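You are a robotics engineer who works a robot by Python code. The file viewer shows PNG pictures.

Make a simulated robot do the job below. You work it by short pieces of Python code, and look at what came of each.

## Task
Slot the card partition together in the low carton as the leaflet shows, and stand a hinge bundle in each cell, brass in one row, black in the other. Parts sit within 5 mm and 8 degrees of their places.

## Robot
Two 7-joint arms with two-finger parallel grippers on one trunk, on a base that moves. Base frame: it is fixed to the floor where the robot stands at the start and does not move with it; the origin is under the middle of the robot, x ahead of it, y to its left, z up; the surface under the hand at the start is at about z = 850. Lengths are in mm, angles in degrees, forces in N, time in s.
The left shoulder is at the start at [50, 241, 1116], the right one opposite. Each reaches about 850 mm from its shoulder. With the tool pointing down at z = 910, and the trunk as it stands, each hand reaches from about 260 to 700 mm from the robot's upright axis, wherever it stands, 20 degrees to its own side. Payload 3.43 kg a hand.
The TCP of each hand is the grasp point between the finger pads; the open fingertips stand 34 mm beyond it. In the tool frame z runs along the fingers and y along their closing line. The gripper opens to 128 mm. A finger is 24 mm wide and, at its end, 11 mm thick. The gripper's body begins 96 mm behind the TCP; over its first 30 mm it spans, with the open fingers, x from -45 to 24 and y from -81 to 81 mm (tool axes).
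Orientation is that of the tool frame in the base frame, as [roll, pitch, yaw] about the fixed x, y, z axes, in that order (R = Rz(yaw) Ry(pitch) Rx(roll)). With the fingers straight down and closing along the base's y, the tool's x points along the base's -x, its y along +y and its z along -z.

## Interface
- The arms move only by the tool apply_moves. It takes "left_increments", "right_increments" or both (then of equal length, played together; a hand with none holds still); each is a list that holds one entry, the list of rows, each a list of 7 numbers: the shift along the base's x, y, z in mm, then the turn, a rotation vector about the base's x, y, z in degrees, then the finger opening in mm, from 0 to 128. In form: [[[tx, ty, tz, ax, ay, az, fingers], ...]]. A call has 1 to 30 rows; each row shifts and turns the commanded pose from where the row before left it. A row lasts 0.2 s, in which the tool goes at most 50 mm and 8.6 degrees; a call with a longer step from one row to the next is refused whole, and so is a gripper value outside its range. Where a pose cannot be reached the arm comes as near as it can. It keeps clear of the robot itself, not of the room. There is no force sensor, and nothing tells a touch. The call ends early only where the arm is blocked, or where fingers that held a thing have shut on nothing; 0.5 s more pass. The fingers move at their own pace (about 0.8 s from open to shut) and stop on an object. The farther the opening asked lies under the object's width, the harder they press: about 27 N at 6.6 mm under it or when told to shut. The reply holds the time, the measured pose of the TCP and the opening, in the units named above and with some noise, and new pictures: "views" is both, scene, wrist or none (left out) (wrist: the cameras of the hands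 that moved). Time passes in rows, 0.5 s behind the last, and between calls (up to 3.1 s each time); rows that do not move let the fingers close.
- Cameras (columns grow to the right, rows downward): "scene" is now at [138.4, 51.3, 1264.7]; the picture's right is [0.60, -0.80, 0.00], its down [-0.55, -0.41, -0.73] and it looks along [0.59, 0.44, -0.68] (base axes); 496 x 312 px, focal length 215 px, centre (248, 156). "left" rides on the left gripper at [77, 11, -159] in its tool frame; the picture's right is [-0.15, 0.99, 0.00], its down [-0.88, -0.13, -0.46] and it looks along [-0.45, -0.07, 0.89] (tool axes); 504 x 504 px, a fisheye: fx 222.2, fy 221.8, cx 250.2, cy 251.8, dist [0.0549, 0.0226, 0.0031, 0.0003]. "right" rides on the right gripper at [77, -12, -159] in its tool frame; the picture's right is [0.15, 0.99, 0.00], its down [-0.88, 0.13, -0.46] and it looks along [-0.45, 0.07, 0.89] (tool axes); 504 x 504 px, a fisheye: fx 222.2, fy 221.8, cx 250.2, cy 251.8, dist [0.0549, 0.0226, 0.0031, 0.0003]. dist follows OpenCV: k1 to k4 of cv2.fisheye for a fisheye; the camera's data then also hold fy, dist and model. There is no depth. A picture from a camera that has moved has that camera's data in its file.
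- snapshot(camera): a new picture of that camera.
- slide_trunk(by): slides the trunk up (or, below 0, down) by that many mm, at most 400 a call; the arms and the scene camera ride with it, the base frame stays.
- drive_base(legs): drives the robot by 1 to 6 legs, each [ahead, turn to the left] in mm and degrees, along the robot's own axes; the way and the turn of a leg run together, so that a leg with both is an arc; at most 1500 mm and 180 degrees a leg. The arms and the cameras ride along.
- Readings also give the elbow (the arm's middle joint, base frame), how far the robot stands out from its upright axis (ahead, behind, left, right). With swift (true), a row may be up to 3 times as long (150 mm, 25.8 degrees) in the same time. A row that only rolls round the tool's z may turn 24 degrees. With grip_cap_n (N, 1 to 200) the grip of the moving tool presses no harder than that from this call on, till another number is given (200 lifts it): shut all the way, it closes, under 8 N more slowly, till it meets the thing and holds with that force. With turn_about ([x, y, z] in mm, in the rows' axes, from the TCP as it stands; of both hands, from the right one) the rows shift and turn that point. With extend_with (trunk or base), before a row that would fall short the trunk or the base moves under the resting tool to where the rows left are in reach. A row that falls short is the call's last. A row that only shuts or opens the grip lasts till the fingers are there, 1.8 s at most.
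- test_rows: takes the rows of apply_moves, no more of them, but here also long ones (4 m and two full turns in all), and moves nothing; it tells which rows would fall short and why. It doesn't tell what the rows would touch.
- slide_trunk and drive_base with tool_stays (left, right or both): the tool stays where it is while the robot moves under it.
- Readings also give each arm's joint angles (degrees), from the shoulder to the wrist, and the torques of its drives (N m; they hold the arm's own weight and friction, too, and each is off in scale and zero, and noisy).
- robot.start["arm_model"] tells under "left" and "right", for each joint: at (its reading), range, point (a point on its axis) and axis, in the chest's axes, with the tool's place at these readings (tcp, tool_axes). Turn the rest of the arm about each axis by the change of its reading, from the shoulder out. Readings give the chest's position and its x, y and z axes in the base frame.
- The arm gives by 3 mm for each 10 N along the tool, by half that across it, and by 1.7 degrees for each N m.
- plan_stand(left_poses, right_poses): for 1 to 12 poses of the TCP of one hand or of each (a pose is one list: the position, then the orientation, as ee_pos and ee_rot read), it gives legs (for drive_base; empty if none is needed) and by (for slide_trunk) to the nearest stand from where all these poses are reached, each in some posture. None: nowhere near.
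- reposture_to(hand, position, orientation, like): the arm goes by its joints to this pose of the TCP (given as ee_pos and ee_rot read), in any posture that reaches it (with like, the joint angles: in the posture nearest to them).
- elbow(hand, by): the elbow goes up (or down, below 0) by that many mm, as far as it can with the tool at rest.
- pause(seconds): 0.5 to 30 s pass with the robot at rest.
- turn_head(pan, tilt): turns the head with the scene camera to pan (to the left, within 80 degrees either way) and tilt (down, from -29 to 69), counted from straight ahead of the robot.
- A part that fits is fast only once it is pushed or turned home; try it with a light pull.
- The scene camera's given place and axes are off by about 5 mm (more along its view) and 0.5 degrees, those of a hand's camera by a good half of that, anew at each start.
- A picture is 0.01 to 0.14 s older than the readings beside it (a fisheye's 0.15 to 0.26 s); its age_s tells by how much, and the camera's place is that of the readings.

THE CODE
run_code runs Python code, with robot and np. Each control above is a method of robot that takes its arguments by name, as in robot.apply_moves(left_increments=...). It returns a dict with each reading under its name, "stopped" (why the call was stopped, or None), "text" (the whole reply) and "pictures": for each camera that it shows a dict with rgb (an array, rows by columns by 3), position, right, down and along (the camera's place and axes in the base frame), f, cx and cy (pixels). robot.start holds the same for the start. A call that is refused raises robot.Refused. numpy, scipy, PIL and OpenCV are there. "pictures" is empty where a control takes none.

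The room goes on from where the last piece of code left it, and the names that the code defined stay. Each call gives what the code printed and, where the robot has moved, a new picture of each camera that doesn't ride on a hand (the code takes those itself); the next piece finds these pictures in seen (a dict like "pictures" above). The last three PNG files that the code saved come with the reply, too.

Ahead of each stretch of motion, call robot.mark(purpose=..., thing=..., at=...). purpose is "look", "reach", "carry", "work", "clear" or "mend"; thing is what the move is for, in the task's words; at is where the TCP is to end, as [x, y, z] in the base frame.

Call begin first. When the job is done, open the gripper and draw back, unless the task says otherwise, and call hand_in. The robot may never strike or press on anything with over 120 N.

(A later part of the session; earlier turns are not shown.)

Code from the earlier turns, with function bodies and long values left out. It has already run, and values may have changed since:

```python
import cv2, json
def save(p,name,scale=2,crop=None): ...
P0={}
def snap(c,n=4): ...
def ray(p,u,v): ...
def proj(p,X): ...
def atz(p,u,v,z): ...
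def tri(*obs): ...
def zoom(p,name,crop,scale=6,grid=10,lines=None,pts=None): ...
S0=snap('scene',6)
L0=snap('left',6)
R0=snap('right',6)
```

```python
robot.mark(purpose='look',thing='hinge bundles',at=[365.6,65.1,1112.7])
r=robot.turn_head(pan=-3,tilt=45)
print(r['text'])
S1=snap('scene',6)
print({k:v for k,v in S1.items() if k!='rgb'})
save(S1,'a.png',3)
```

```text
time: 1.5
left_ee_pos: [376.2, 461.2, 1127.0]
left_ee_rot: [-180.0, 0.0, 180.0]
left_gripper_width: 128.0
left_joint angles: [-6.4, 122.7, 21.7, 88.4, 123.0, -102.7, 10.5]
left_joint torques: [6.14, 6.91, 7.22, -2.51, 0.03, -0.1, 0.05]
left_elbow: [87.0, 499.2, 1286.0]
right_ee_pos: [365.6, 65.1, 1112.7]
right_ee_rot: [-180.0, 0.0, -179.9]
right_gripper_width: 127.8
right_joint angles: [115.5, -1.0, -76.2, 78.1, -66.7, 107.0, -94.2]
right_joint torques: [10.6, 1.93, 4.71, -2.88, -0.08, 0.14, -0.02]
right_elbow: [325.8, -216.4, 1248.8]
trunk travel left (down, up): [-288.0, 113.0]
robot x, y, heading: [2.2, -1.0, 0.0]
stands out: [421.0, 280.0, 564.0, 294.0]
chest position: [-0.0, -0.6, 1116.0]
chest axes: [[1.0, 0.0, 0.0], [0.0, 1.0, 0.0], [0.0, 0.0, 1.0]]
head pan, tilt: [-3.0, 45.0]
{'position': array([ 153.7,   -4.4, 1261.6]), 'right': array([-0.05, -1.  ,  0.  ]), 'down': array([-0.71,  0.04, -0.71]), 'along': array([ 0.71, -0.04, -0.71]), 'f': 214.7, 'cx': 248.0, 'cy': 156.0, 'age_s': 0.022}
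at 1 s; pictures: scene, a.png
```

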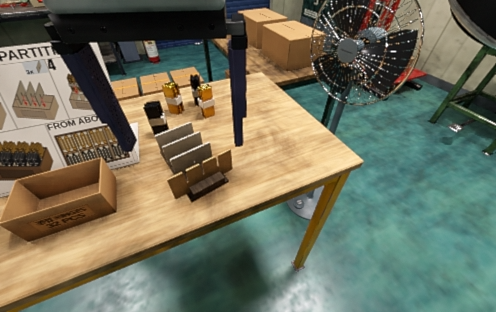

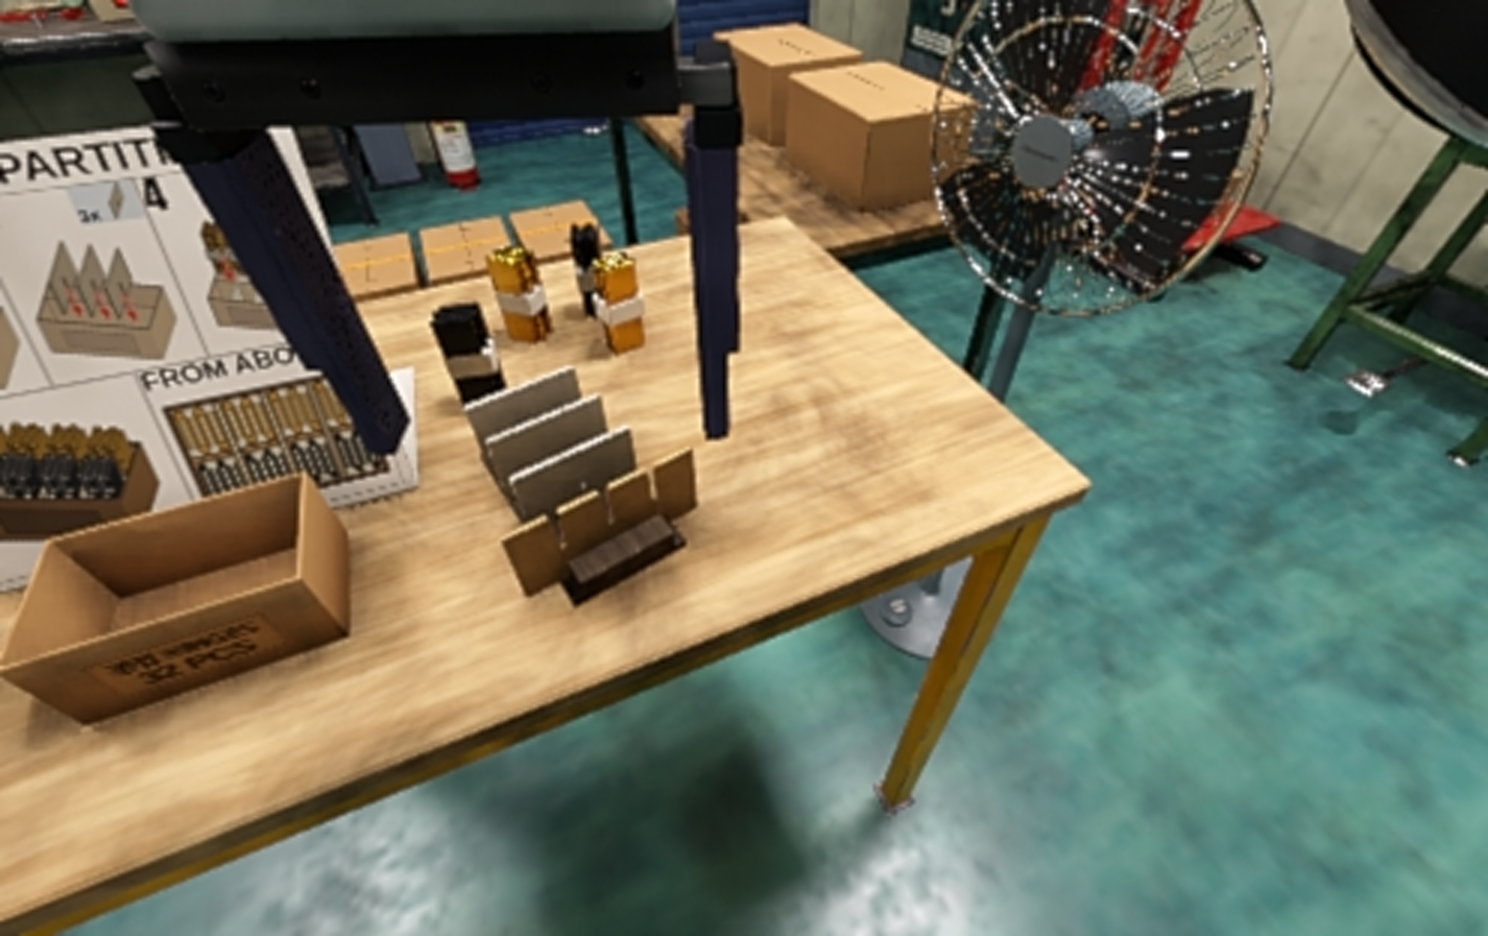

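```python
from scipy.spatial.transform import Rotation as Rot
from scipy.optimize import least_squares
AM=robot.start['arm_model']
def fk(h,q,allp=False):
    m=AM[h];R=np.eye(3);t=np.zeros(3);pts=[]
    for i in range(7):
        a=np.array(m['axis'][i]);a=a/np.linalg.norm(a);p=np.array(m['point'][i]);pts.append(R@p+t)
        th=np.radians(q[i]-m['at'][i]);K=np.array([[0,-a[2],a[1]],[a[2],0,-a[0]],[-a[1],a[0],0]])
        Ri=np.eye(3)+np.sin(th)*K+(1-np.cos(th))*K@K
        t=t+R@(p-Ri@p);R=R@Ri
    X=R@np.array(m['tcp'])+t;T=R@np.array(m['tool_axes']).T
    return (X,T,pts) if allp else (X,T)
for e in [2,20,40,144]:
    q=list(AM['right']['at']);q[3]=e;X,T,p=fk('right',q,True);print(e,np.linalg.norm(p[5]-p[1]))
def Rz(a): return Rot.from_euler('z',a,degrees=True).as_matrix()
def T2B(a,b,z=0): return Rz(21)@np.array([a,b,z],float)
def B2T(X): return Rz(-21)@np.asarray(X,float)
print('leaf TR',tri((S0,298,37),(S1,96.5,42.5)))
print('foot',B2T(atz(S0,288.5,116,852)),B2T(atz(S1,137.5,122.5,852)),B2T(atz(S1,139,162,852)))
print('table far R',B2T(atz(S1,262,72,850)),B2T(atz(S1,363,161,850)))
print('knee L',tri((L0,160,130),(R0,277,118)),'trunk',tri((L0,51,99),(R0,283,50)),tri((L0,36,118),(R0,179,39)))
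print('wheel',atz(L0,185,108,80))
zoom(S1,'a.png',(85,35,235,150),9)
zoom(S1,'b.png',(140,110,245,210),10)
```

```text
2 610.6278736224862
20 607.7132552863931
40 586.9448806264966
144 226.8052823960724
leaf TR (array([ 679.8,  302.1, 1111.9]), [array([0.1, 3.5]), array([-2.4, -3.8])])
foot [812.45  38.4  852.  ] [797.35  34.95 852.  ] [611.64  44.38 852.  ]
table far R [ 974.11 -498.43  850.  ] [ 376.26 -497.08  850.  ]
knee L (array([171. , 137.2, 396.9]), [array([ 0., -0.]), array([-0.,  0.])]) trunk (array([105.9,  85.1, 866.2]), [array([1.6, 3.2]), array([ 1.1, -4.3])]) (array([  44.3, -151.5,  699.5]), [array([-0.5, -0.8]), array([-0. ,  1.1])])
wheel [ 45.06 175.09  80.  ]
at 1 s; pictures: a.png, b.png
```

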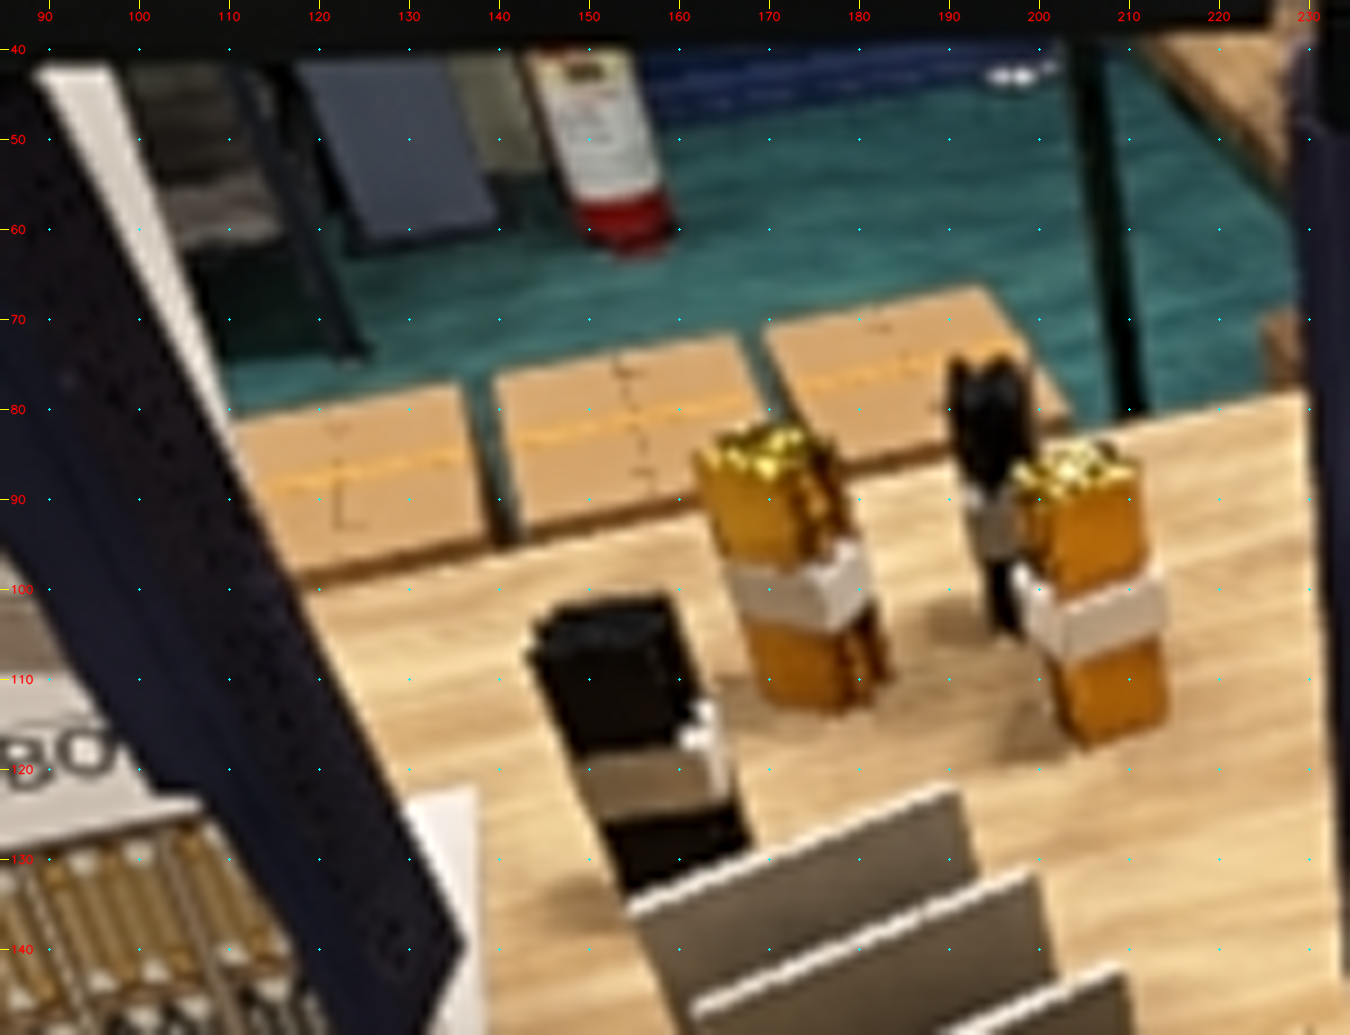

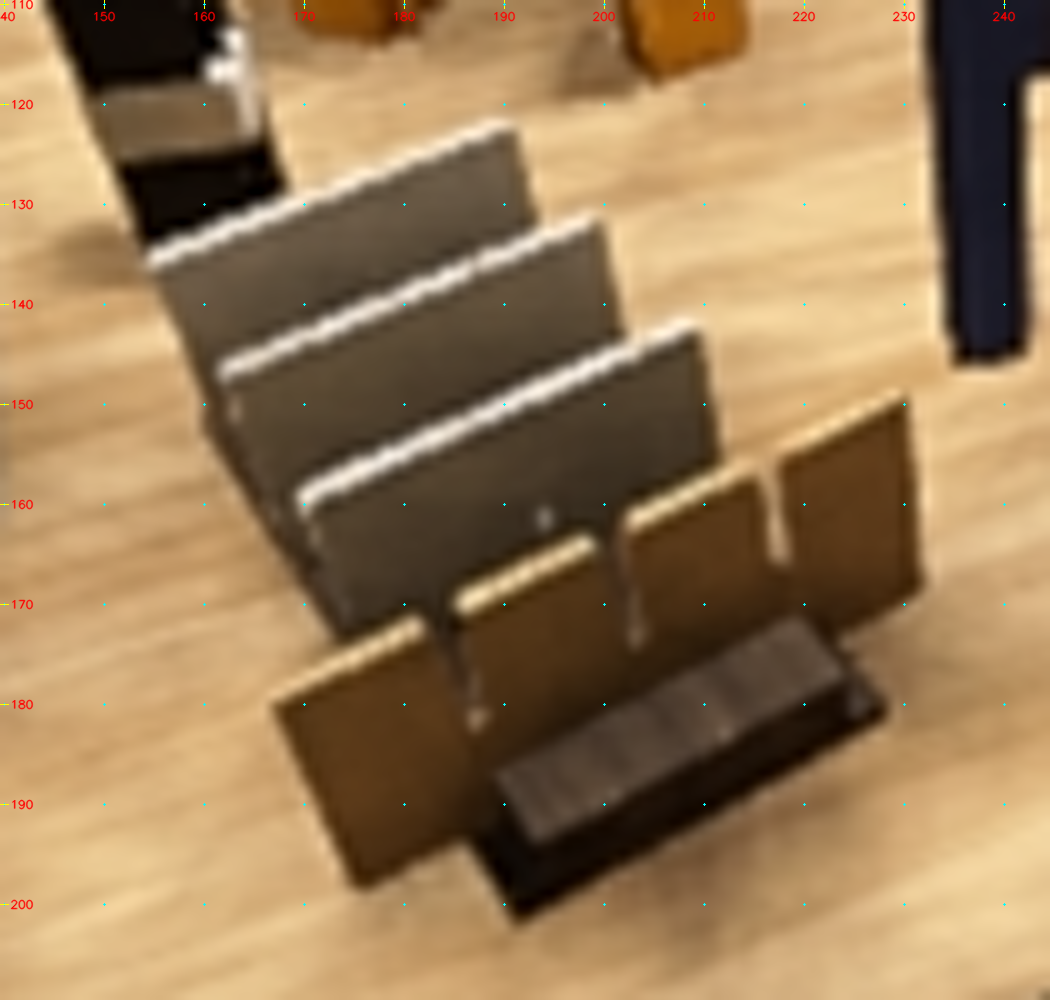

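```python
ST=dict(robot.start)
def upd(r):
    for k,v in r.items():
        if k!='pictures': ST[k]=v
    return r
R_DOWN=np.diag([-1.,1,-1])
def Rt(psi): return Rz(psi)@R_DOWN
def pose(h,s=None):
    s=s or ST
    return np.array(s[h+'_ee_pos'],float),Rot.from_euler('xyz',s[h+'_ee_rot'],degrees=True).as_matrix()
def psi_of(R): return np.degrees(np.arctan2(-R[1,0],-R[0,0]))
def snap(c,n=4):
    ims=[];ps=[];rs=[]
    for i in range(n):
        r=robot.snapshot(camera=c); p=r['pictures'][c]; ims.append(p['rgb'].astype(float)); ps.append(p); upd(r); rs.append(dict(ST))
    p=dict(p); p['img']=np.mean(ims,0); p['rgb']=np.clip(p['img'].round(),0,255).astype(np.uint8); p['cam']=c
    for k in ['position','right','down','along']:
        p[k]=np.mean([q[k] for q in ps],0)
    for h in ['left','right']:
        p[h+'_pose']=(np.mean([pose(h,s)[0] for s in rs],0),Rot.from_matrix([pose(h,s)[1] for s in rs]).mean().as_matrix()); p[h+'_w']=ST[h+'_gripper_width']
    return p
def blend(pts,rad):
    pts=[np.array(p,float) for p in pts]; out=[pts[0]]
    for i in range(1,len(pts)-1):
        a,b,c=pts[i-1:i+2]; r=rad[i-1] if np.ndim(rad) else rad
        la,lc=np.linalg.norm(a-b),np.linalg.norm(c-b)
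        p=b+(a-b)/max(la,1e-6)*min(r,la*(1 if i==1 else .5)); q=b+(c-b)/max(lc,1e-6)*min(r,lc*(1 if i==len(pts)-2 else .5))
        for t in np.linspace(0,1,15): out.append((1-t)**2*p+2*t*(1-t)*b+t*t*q)
    out.append(pts[-1]); out=np.array(out)
    s=np.r_[0,np.cumsum(np.linalg.norm(np.diff(out,axis=0),axis=1))]
    return out,s
GR={'left':128,'right':128}
def plan(h,pts,R1=None,g=None,dpsi=None,rad=40,v=40,w=8.0,rwin=(0,1),gwin=(0,1),n=None):
    X0,R0_=pose(h); P,s=blend([X0]+list(pts),rad); L=s[-1]
    R1=R0_ if R1 is None else R1
    if dpsi is None: dpsi=(psi_of(R1)-psi_of(R0_)+180)%360-180
    rem=Rot.from_matrix(Rz(-dpsi)@R1@R0_.T).as_rotvec()
    g0=GR[h]; g=g0 if g is None else g
    for N in ([n] if n else range(1,61)):
        k=np.arange(N); wgt=np.minimum(1,np.minimum(k+1,N-k)/2.5); u=np.r_[0,np.cumsum(wgt)]/wgt.sum()
        X=np.stack([np.interp(u*L,s,P[:,i]) for i in range(3)],1)
        ur=np.clip((u-rwin[0])/(rwin[1]-rwin[0]),0,1); ug=np.clip((u-gwin[0])/(gwin[1]-gwin[0]),0,1)
        Rs=[Rz(dpsi*t)@Rot.from_rotvec(rem*t).as_matrix()@R0_ for t in ur]
        rows=[list(X[i+1]-X[i])+list(Rot.from_matrix(Rs[i+1]@Rs[i].T).as_rotvec(degrees=True))+[g0+(g-g0)*ug[i+1]] for i in range(N)]
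        A=np.array(rows)
        if np.linalg.norm(A[:,:3],axis=1).max()<=v and np.linalg.norm(A[:,3:6],axis=1).max()<=w: break
    return A.round(3).tolist()
def status(h):
    X,R=pose(h); print(h,'t',ST['time'],'X',X,'T',B2T(X),'psi %.2f'%psi_of(R),'zaxis',(R[:,2]*57.3)[:2],'w',ST[h+'_gripper_width'],'\n   q',ST[h+'_joint angles'],'tq',ST[h+'_joint torques'],'chest',ST['chest position'])
def run(left=None,right=None,**kw):
    a={}
    if left is not None: a['left_increments']=[left]
    if right is not None: a['right_increments']=[right]
    r=upd(robot.apply_moves(**a,**kw))
    if r['stopped']: print('STOPPED',r['stopped'])
    for h,rows in [('left',left),('right',right)]:
        if rows is not None: GR[h]=rows[-1][6]; status(h)
    return r
def test(h,rows):
    r=robot.test_rows(**{h+'_increments':[rows]}); print(len(rows),'rows:',r['text'][:600])
print(tri((S0,296,179),(R0,290.5,240),(S1,166.7,179.7),(L0,102.5,250.5)))
print(tri((S0,371.5,182.3),(R0,212.5,270.5),(S1,230,148.7),(L0,78,286)))
print(tri((S0,306,162.3),(R0,286.5,269),(S1,169.3,160),(L0,114,274)))
print(tri((S0,350.5,164),(R0,237.5,287),(S1,209.5,142),(L0,96.5,295)))
rows=plan('right',[[466,84,1015]],Rt(-59),g=30)
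test('right',rows)
print(robot.snapshot(camera='right')['text'])
```

```text
(array([432.6, 145.7, 926.1]), [array([0.7, 0.6]), array([-0.7,  0.8]), array([-1.2, -0.9]), array([ 0.2, -1.3])])
(array([514. ,  18.7, 926.7]), [array([0.2, 1.3]), array([0.3, 0.9]), array([-0.5, -0.2]), array([-0.2,  0.1])])
(array([488.5, 150.9, 927.9]), [array([0.5, 0.4]), array([-0.7,  0.1]), array([-0.8, -1.7]), array([ 0.4, -1.7])])
(array([541.1,  68.3, 928.5]), [array([1.1, 0.9]), array([0., 0.]), array([-1. , -1.1]), array([ 0.3, -0.7])])
9 rows: every row is in reach
taken
at 1 s; pictures: scene
```

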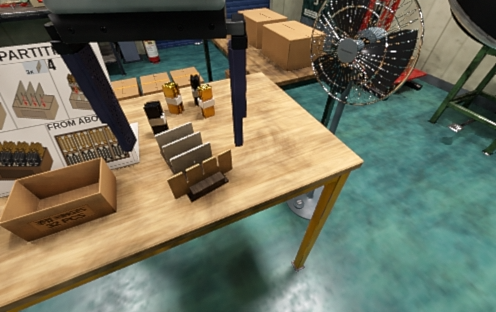

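```python
print(robot.snapshot(camera='right').keys())
for p,c in [(S0,'scene'),(S1,'scene'),(L0,'left'),(R0,'right')]:
    p['cam']=c; p['img']=p['rgb'].astype(float)
    for h in ['left','right']: p[h+'_pose']=pose(h); p[h+'_w']=128
robot.mark(purpose='reach',thing='long strip of the card partition',at=[473,82,935])
r=run(right=plan('right',[[473,82,1000]],Rt(-57.5),g=28))
R1=snap('right',6);S2=snap('scene',6);L1=snap('left',6)
save(R1,'a.png',2);zoom(R1,'b.png',(170,150,400,320),6);zoom(R1,'c.png',(200,0,420,130),6)
```

```text
dict_keys(['stopped', 'text', 'taken', 'pictures'])
right t 3.7 X [473.5  83.4 998.7] T [471.94 -91.83 998.7 ] psi -57.80 zaxis [0.03 0.14] w 28.5 
   q [109.6, -6.6, -96.5, 61.0, -68.7, 91.9, -55.5] tq [12.46, 1.46, 4.78, -2.58, -0.07, 0.01, 0.01] chest [-0.2, -0.2, 1117.5]
at 4 s; pictures: scene, a.png, b.png, c.png
```

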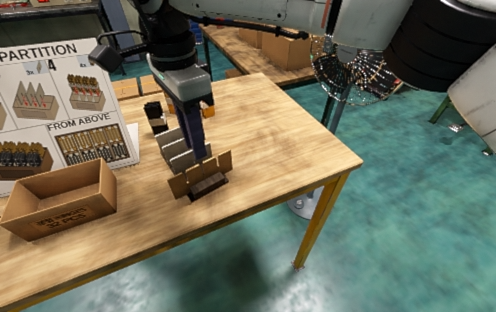

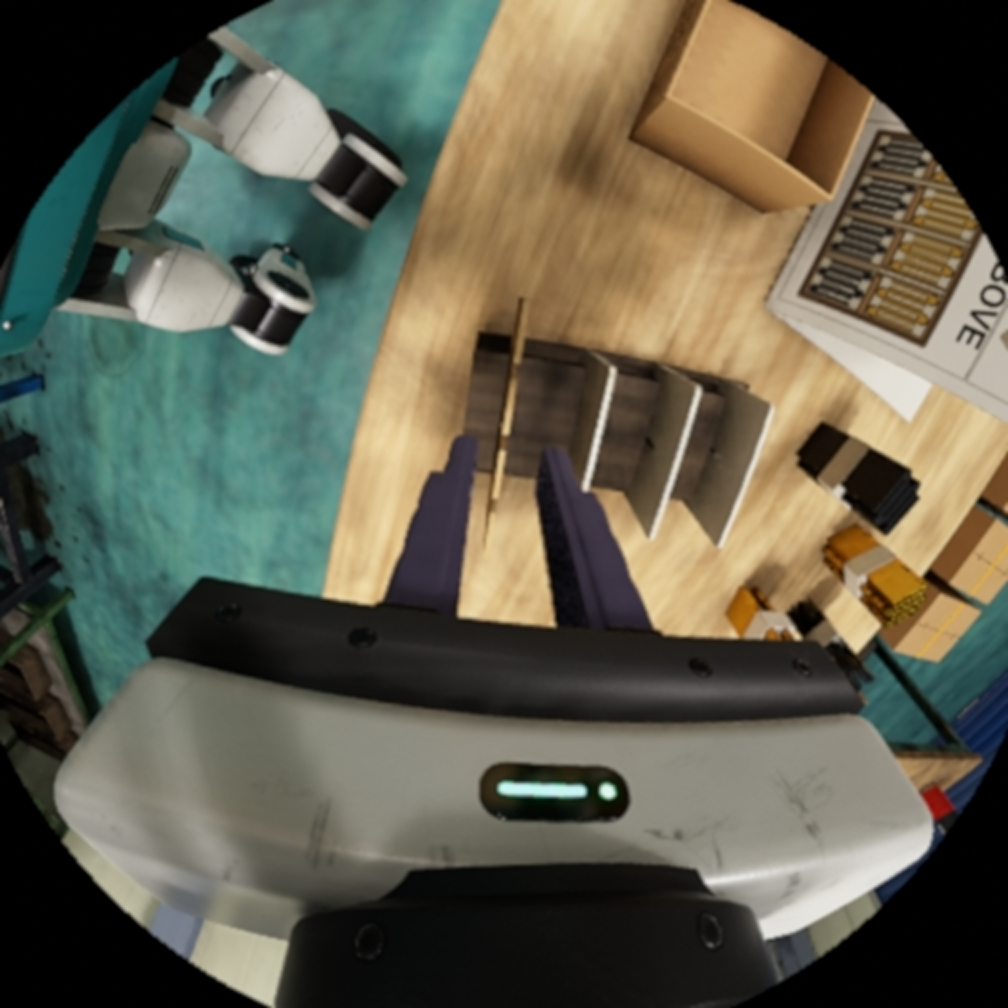

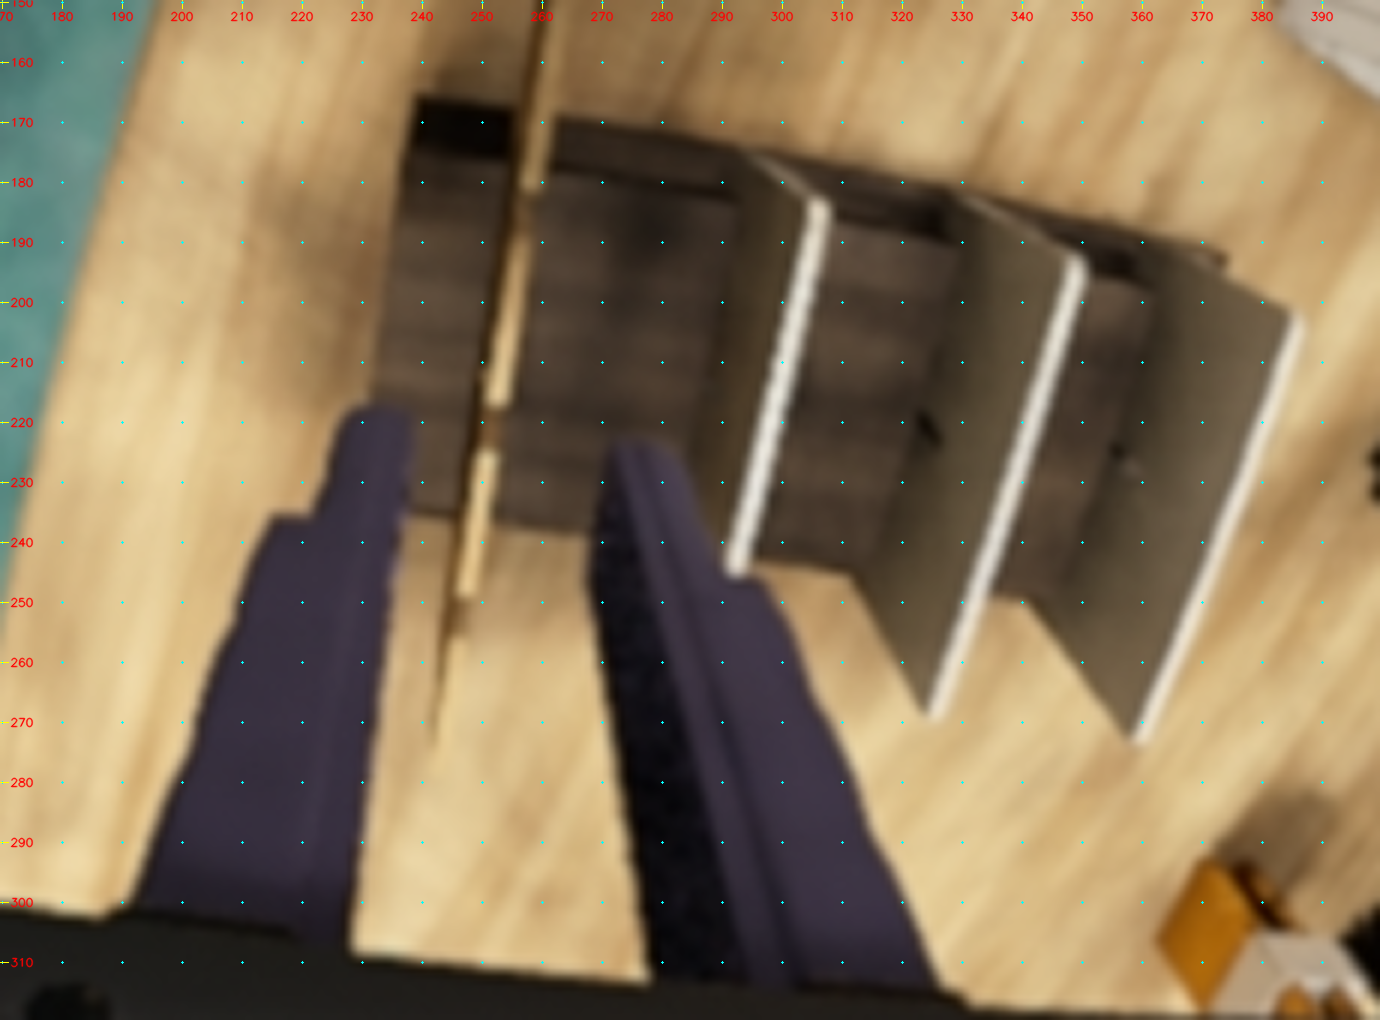

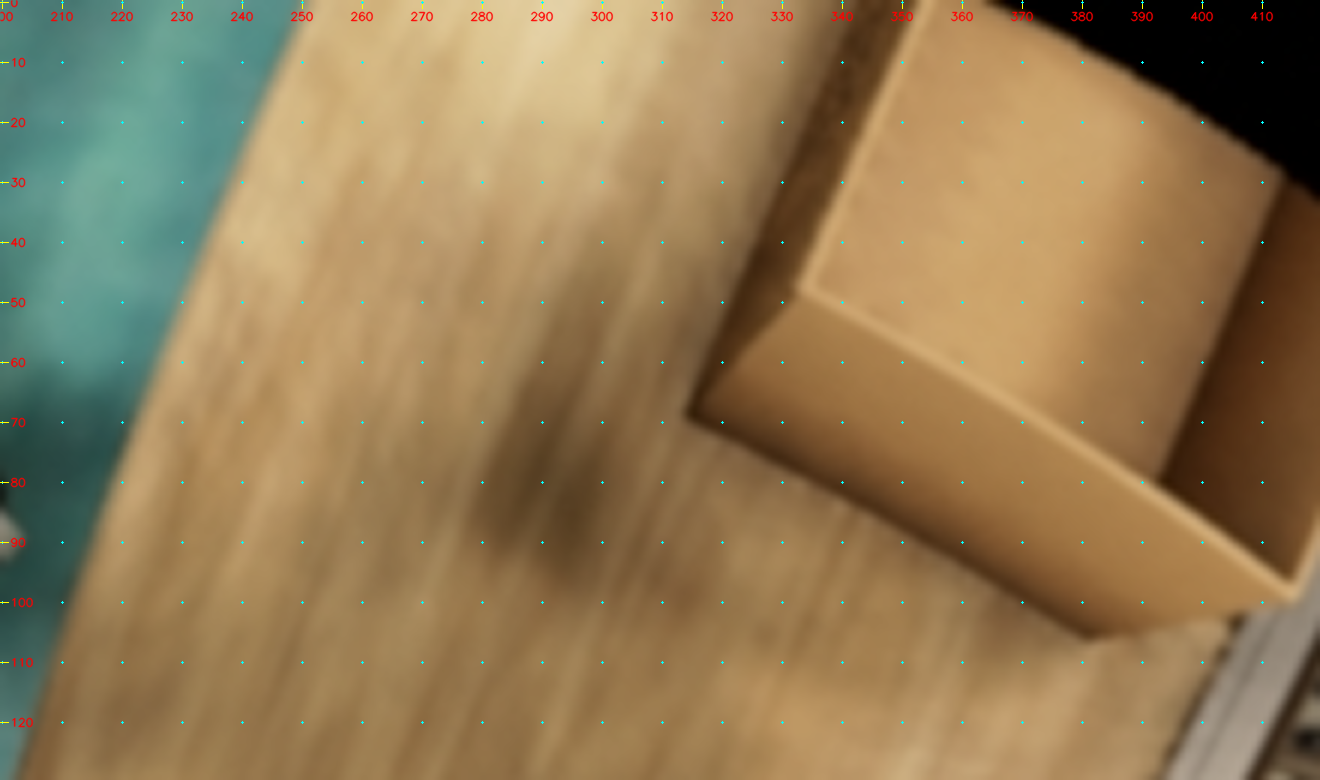

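```python
def camtool(p,h):
    X,R=p[h+'_pose']; C=np.stack([p['right'],p['down'],p['along']],1)
    return R.T@(p['position']-X),R.T@C
np.set_printoptions(precision=4)
for p in [R0,R1]: print(camtool(p,'right'))
print(camtool(L0,'left'))
np.set_printoptions(precision=2)
def flines(p,h):
    X,R=p[h+'_pose'];w=p[h+'_w'];L=[]
    for s in [-1,1]:
        y=s*w/2
        for a,b in [([12,y,-60],[12,y,34]),([-12,y,-60],[-12,y,34]),([12,y,34],[-12,y,34]),([12,y,34],[12,y+s*11,34])]:
            L.append((X+R@np.array(a),X+R@np.array(b)))
    return L
def bright(p,g=0.55):
    q=dict(p);q['rgb']=(255*(np.clip(p['img'],0,255)/255)**g).astype(np.uint8);return q
zoom(bright(R1),'a.png',(185,205,335,320),9,lines=flines(R1,'right'))
zoom(bright(R0),'b.png',(85,200,415,330),4,lines=flines(R0,'right'))
zoom(bright(R1,.8),'c.png',(225,140,285,290),8)
```

```text
(array([  77.8165,   -9.3642, -159.7   ]), array([[ 0.1444, -0.8802, -0.4521],
       [ 0.9896,  0.1288,  0.0653],
       [ 0.0007, -0.4568,  0.8896]]))
(array([  76.1341,  -12.4588, -159.9894]), array([[ 0.1476, -0.8801, -0.4512],
       [ 0.989 ,  0.1318,  0.0662],
       [ 0.0011, -0.4561,  0.8899]]))
(array([  76.1,   10.9, -160.6]), array([[-0.1466, -0.8804, -0.4511],
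       [ 0.9892, -0.1312, -0.0654],
       [-0.0015, -0.4558,  0.8901]]))
at 4 s; pictures: a.png, b.png, c.png
```

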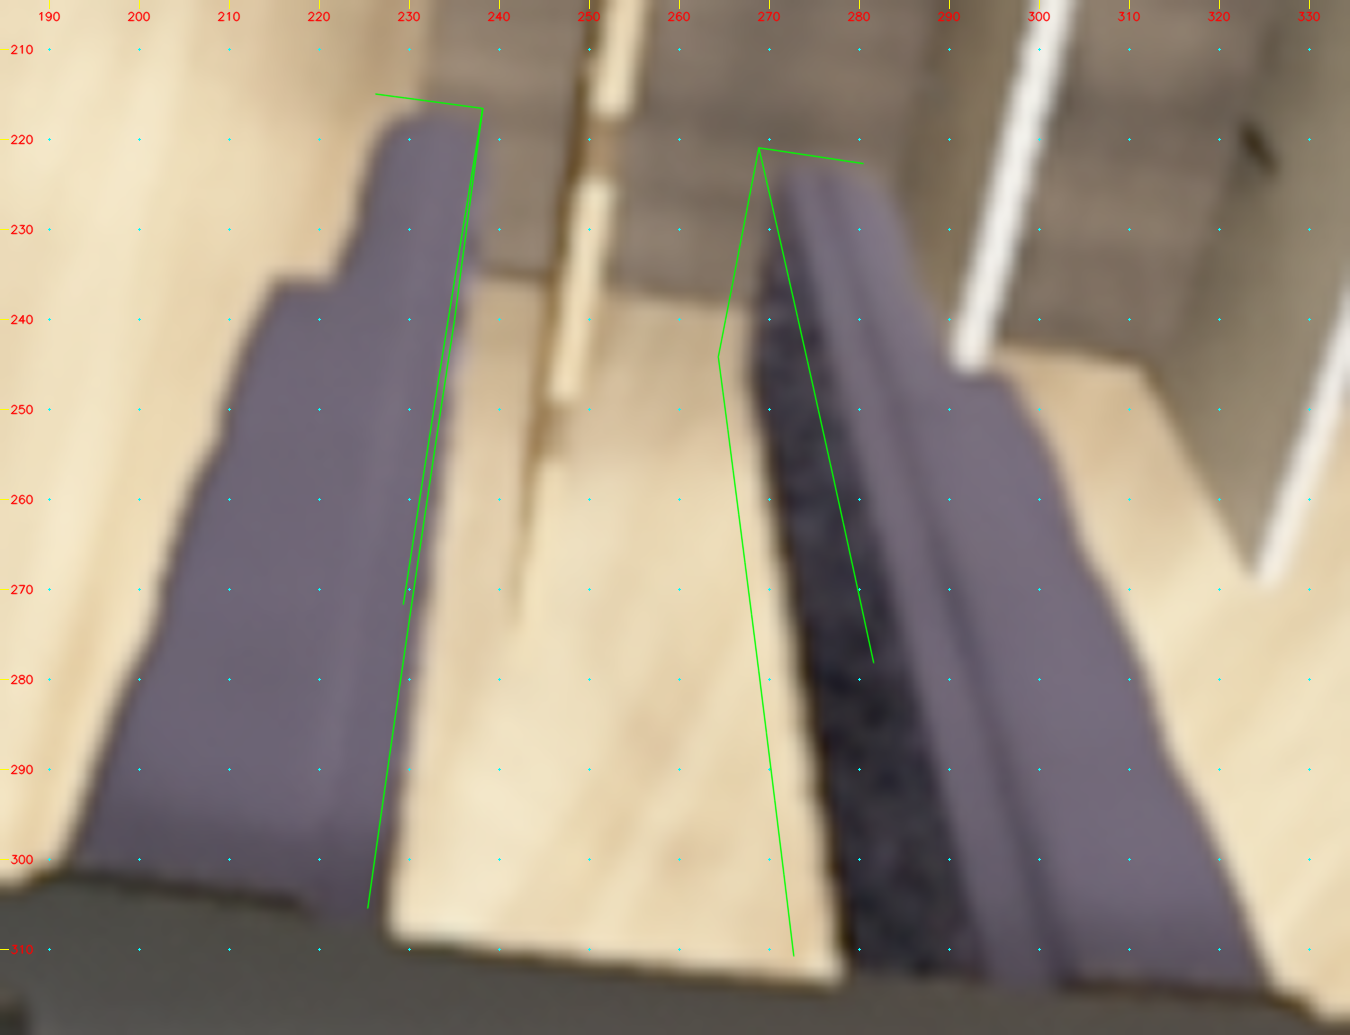

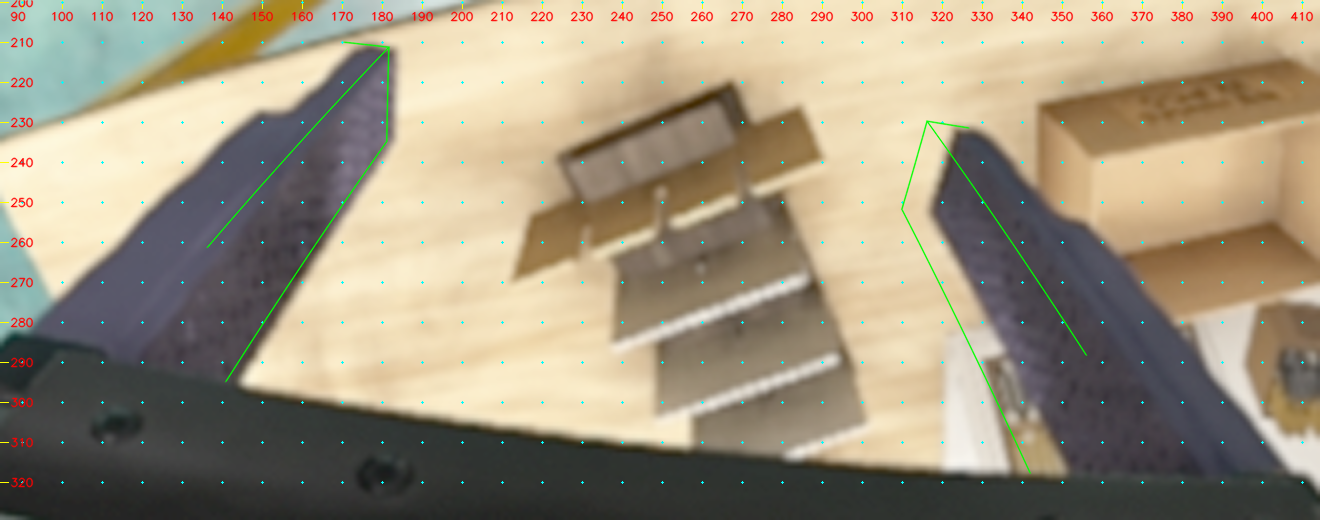

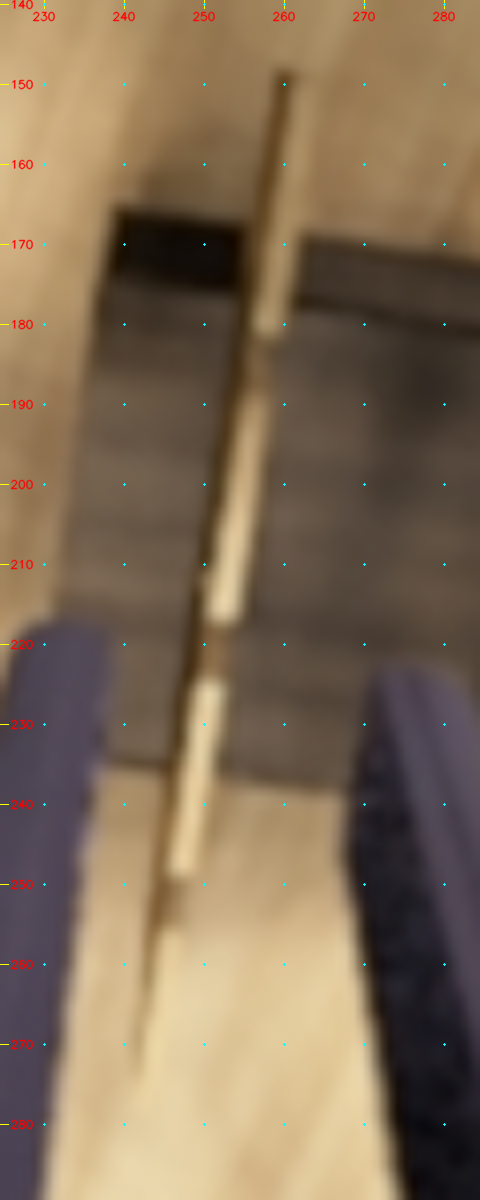

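```python
r=upd(robot.pause(seconds=0.5)); status('right')
print(r.keys())
np.set_printoptions(precision=4)
for i in range(3):
    p=snap('right',1); print(p['position'],camtool(p,'right')[0])
print(R1['position'],R0['position'],P0['right']['position'])
print(L0['position'],L1['position'],pose('left')[0])
X,T=fk('right',ST['right_joint angles']); print(X+ST['chest position'],psi_of(T))
np.set_printoptions(precision=2)
```

```text
right t 4.2 X [473.3  83.4 998.9] T [471.75 -91.75 998.9 ] psi -57.60 zaxis [-0.11  0.17] w 28.5 
   q [109.6, -6.5, -96.5, 61.1, -68.7, 91.9, -55.5] tq [13.24, 2.08, 4.42, -2.86, -0.09, 0.15, -0.04] chest [-0.1, -0.3, 1117.5]
dict_keys(['stopped', 'text', 'time', 'left_ee_pos', 'left_ee_rot', 'left_gripper_width', 'left_joint angles', 'left_joint torques', 'left_elbow', 'right_ee_pos', 'right_ee_rot', 'right_gripper_width', 'right_joint angles', 'right_joint torques', 'right_elbow', 'trunk travel left (down, up)', 'robot x, y, heading', 'stands out', 'chest position', 'chest axes', 'head pan, tilt', 'pictures'])
[ 421.1  141.2 1158.1] [  77.3276  -13.1031 -158.931 ]
[ 421.1  141.2 1158.1] [  77.3276  -13.1031 -158.931 ]
[ 421.1  141.2 1158.1] [  77.3276  -13.1031 -158.931 ]
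[ 422.3  140.8 1158.8] [ 287.8   55.6 1272.4] [ 287.8   55.6 1272.4]
[ 300.2  472.1 1287.6] [ 300.2  472.2 1287.7] [ 376.3  461.2 1127.1]
[473.4265  82.0219 999.5136] -57.634945613879495
at 4 s; pictures: scene
```

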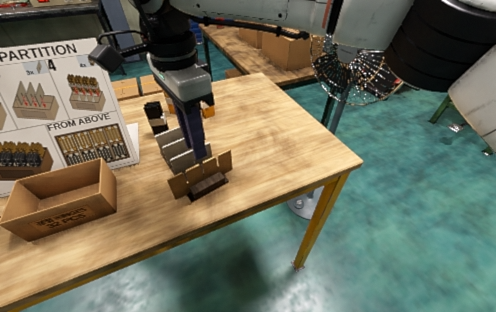

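```python
R1b=snap('right',8)
def shift(a,b,box):
    A=a['img'].mean(2)[box[1]:box[3],box[0]:box[2]].astype(np.float32);B=b['img'].mean(2)[box[1]:box[3],box[0]:box[2]].astype(np.float32)
    W=np.eye(2,3,dtype=np.float32); cc,W=cv2.findTransformECC(A,B,W,cv2.MOTION_TRANSLATION); return W[:,2],cc
for box in [(230,150,400,210),(310,20,420,110),(100,30,210,170),(200,210,300,300)]: print(shift(R1,R1b,box))
print(np.std(P0['right']['rgb'].astype(float)-R0['img']))
zoom(bright(R0),'a.png',(90,200,200,330),9)
zoom(bright(R0),'b.png',(305,220,425,345),9)
zoom(R1b,'c.png',(380,40,504,190),8)
```

```text
(array([-0.76,  0.06], dtype=float32), 0.9986354102105087)
(array([-1.59, -0.08], dtype=float32), 0.9967100270527673)
(array([-1.27,  1.3 ], dtype=float32), 0.994444933525456)
(array([-0.19, -0.16], dtype=float32), 0.9963849996762776)
2.644096292558783
at 4 s; pictures: a.png, b.png, c.png
```

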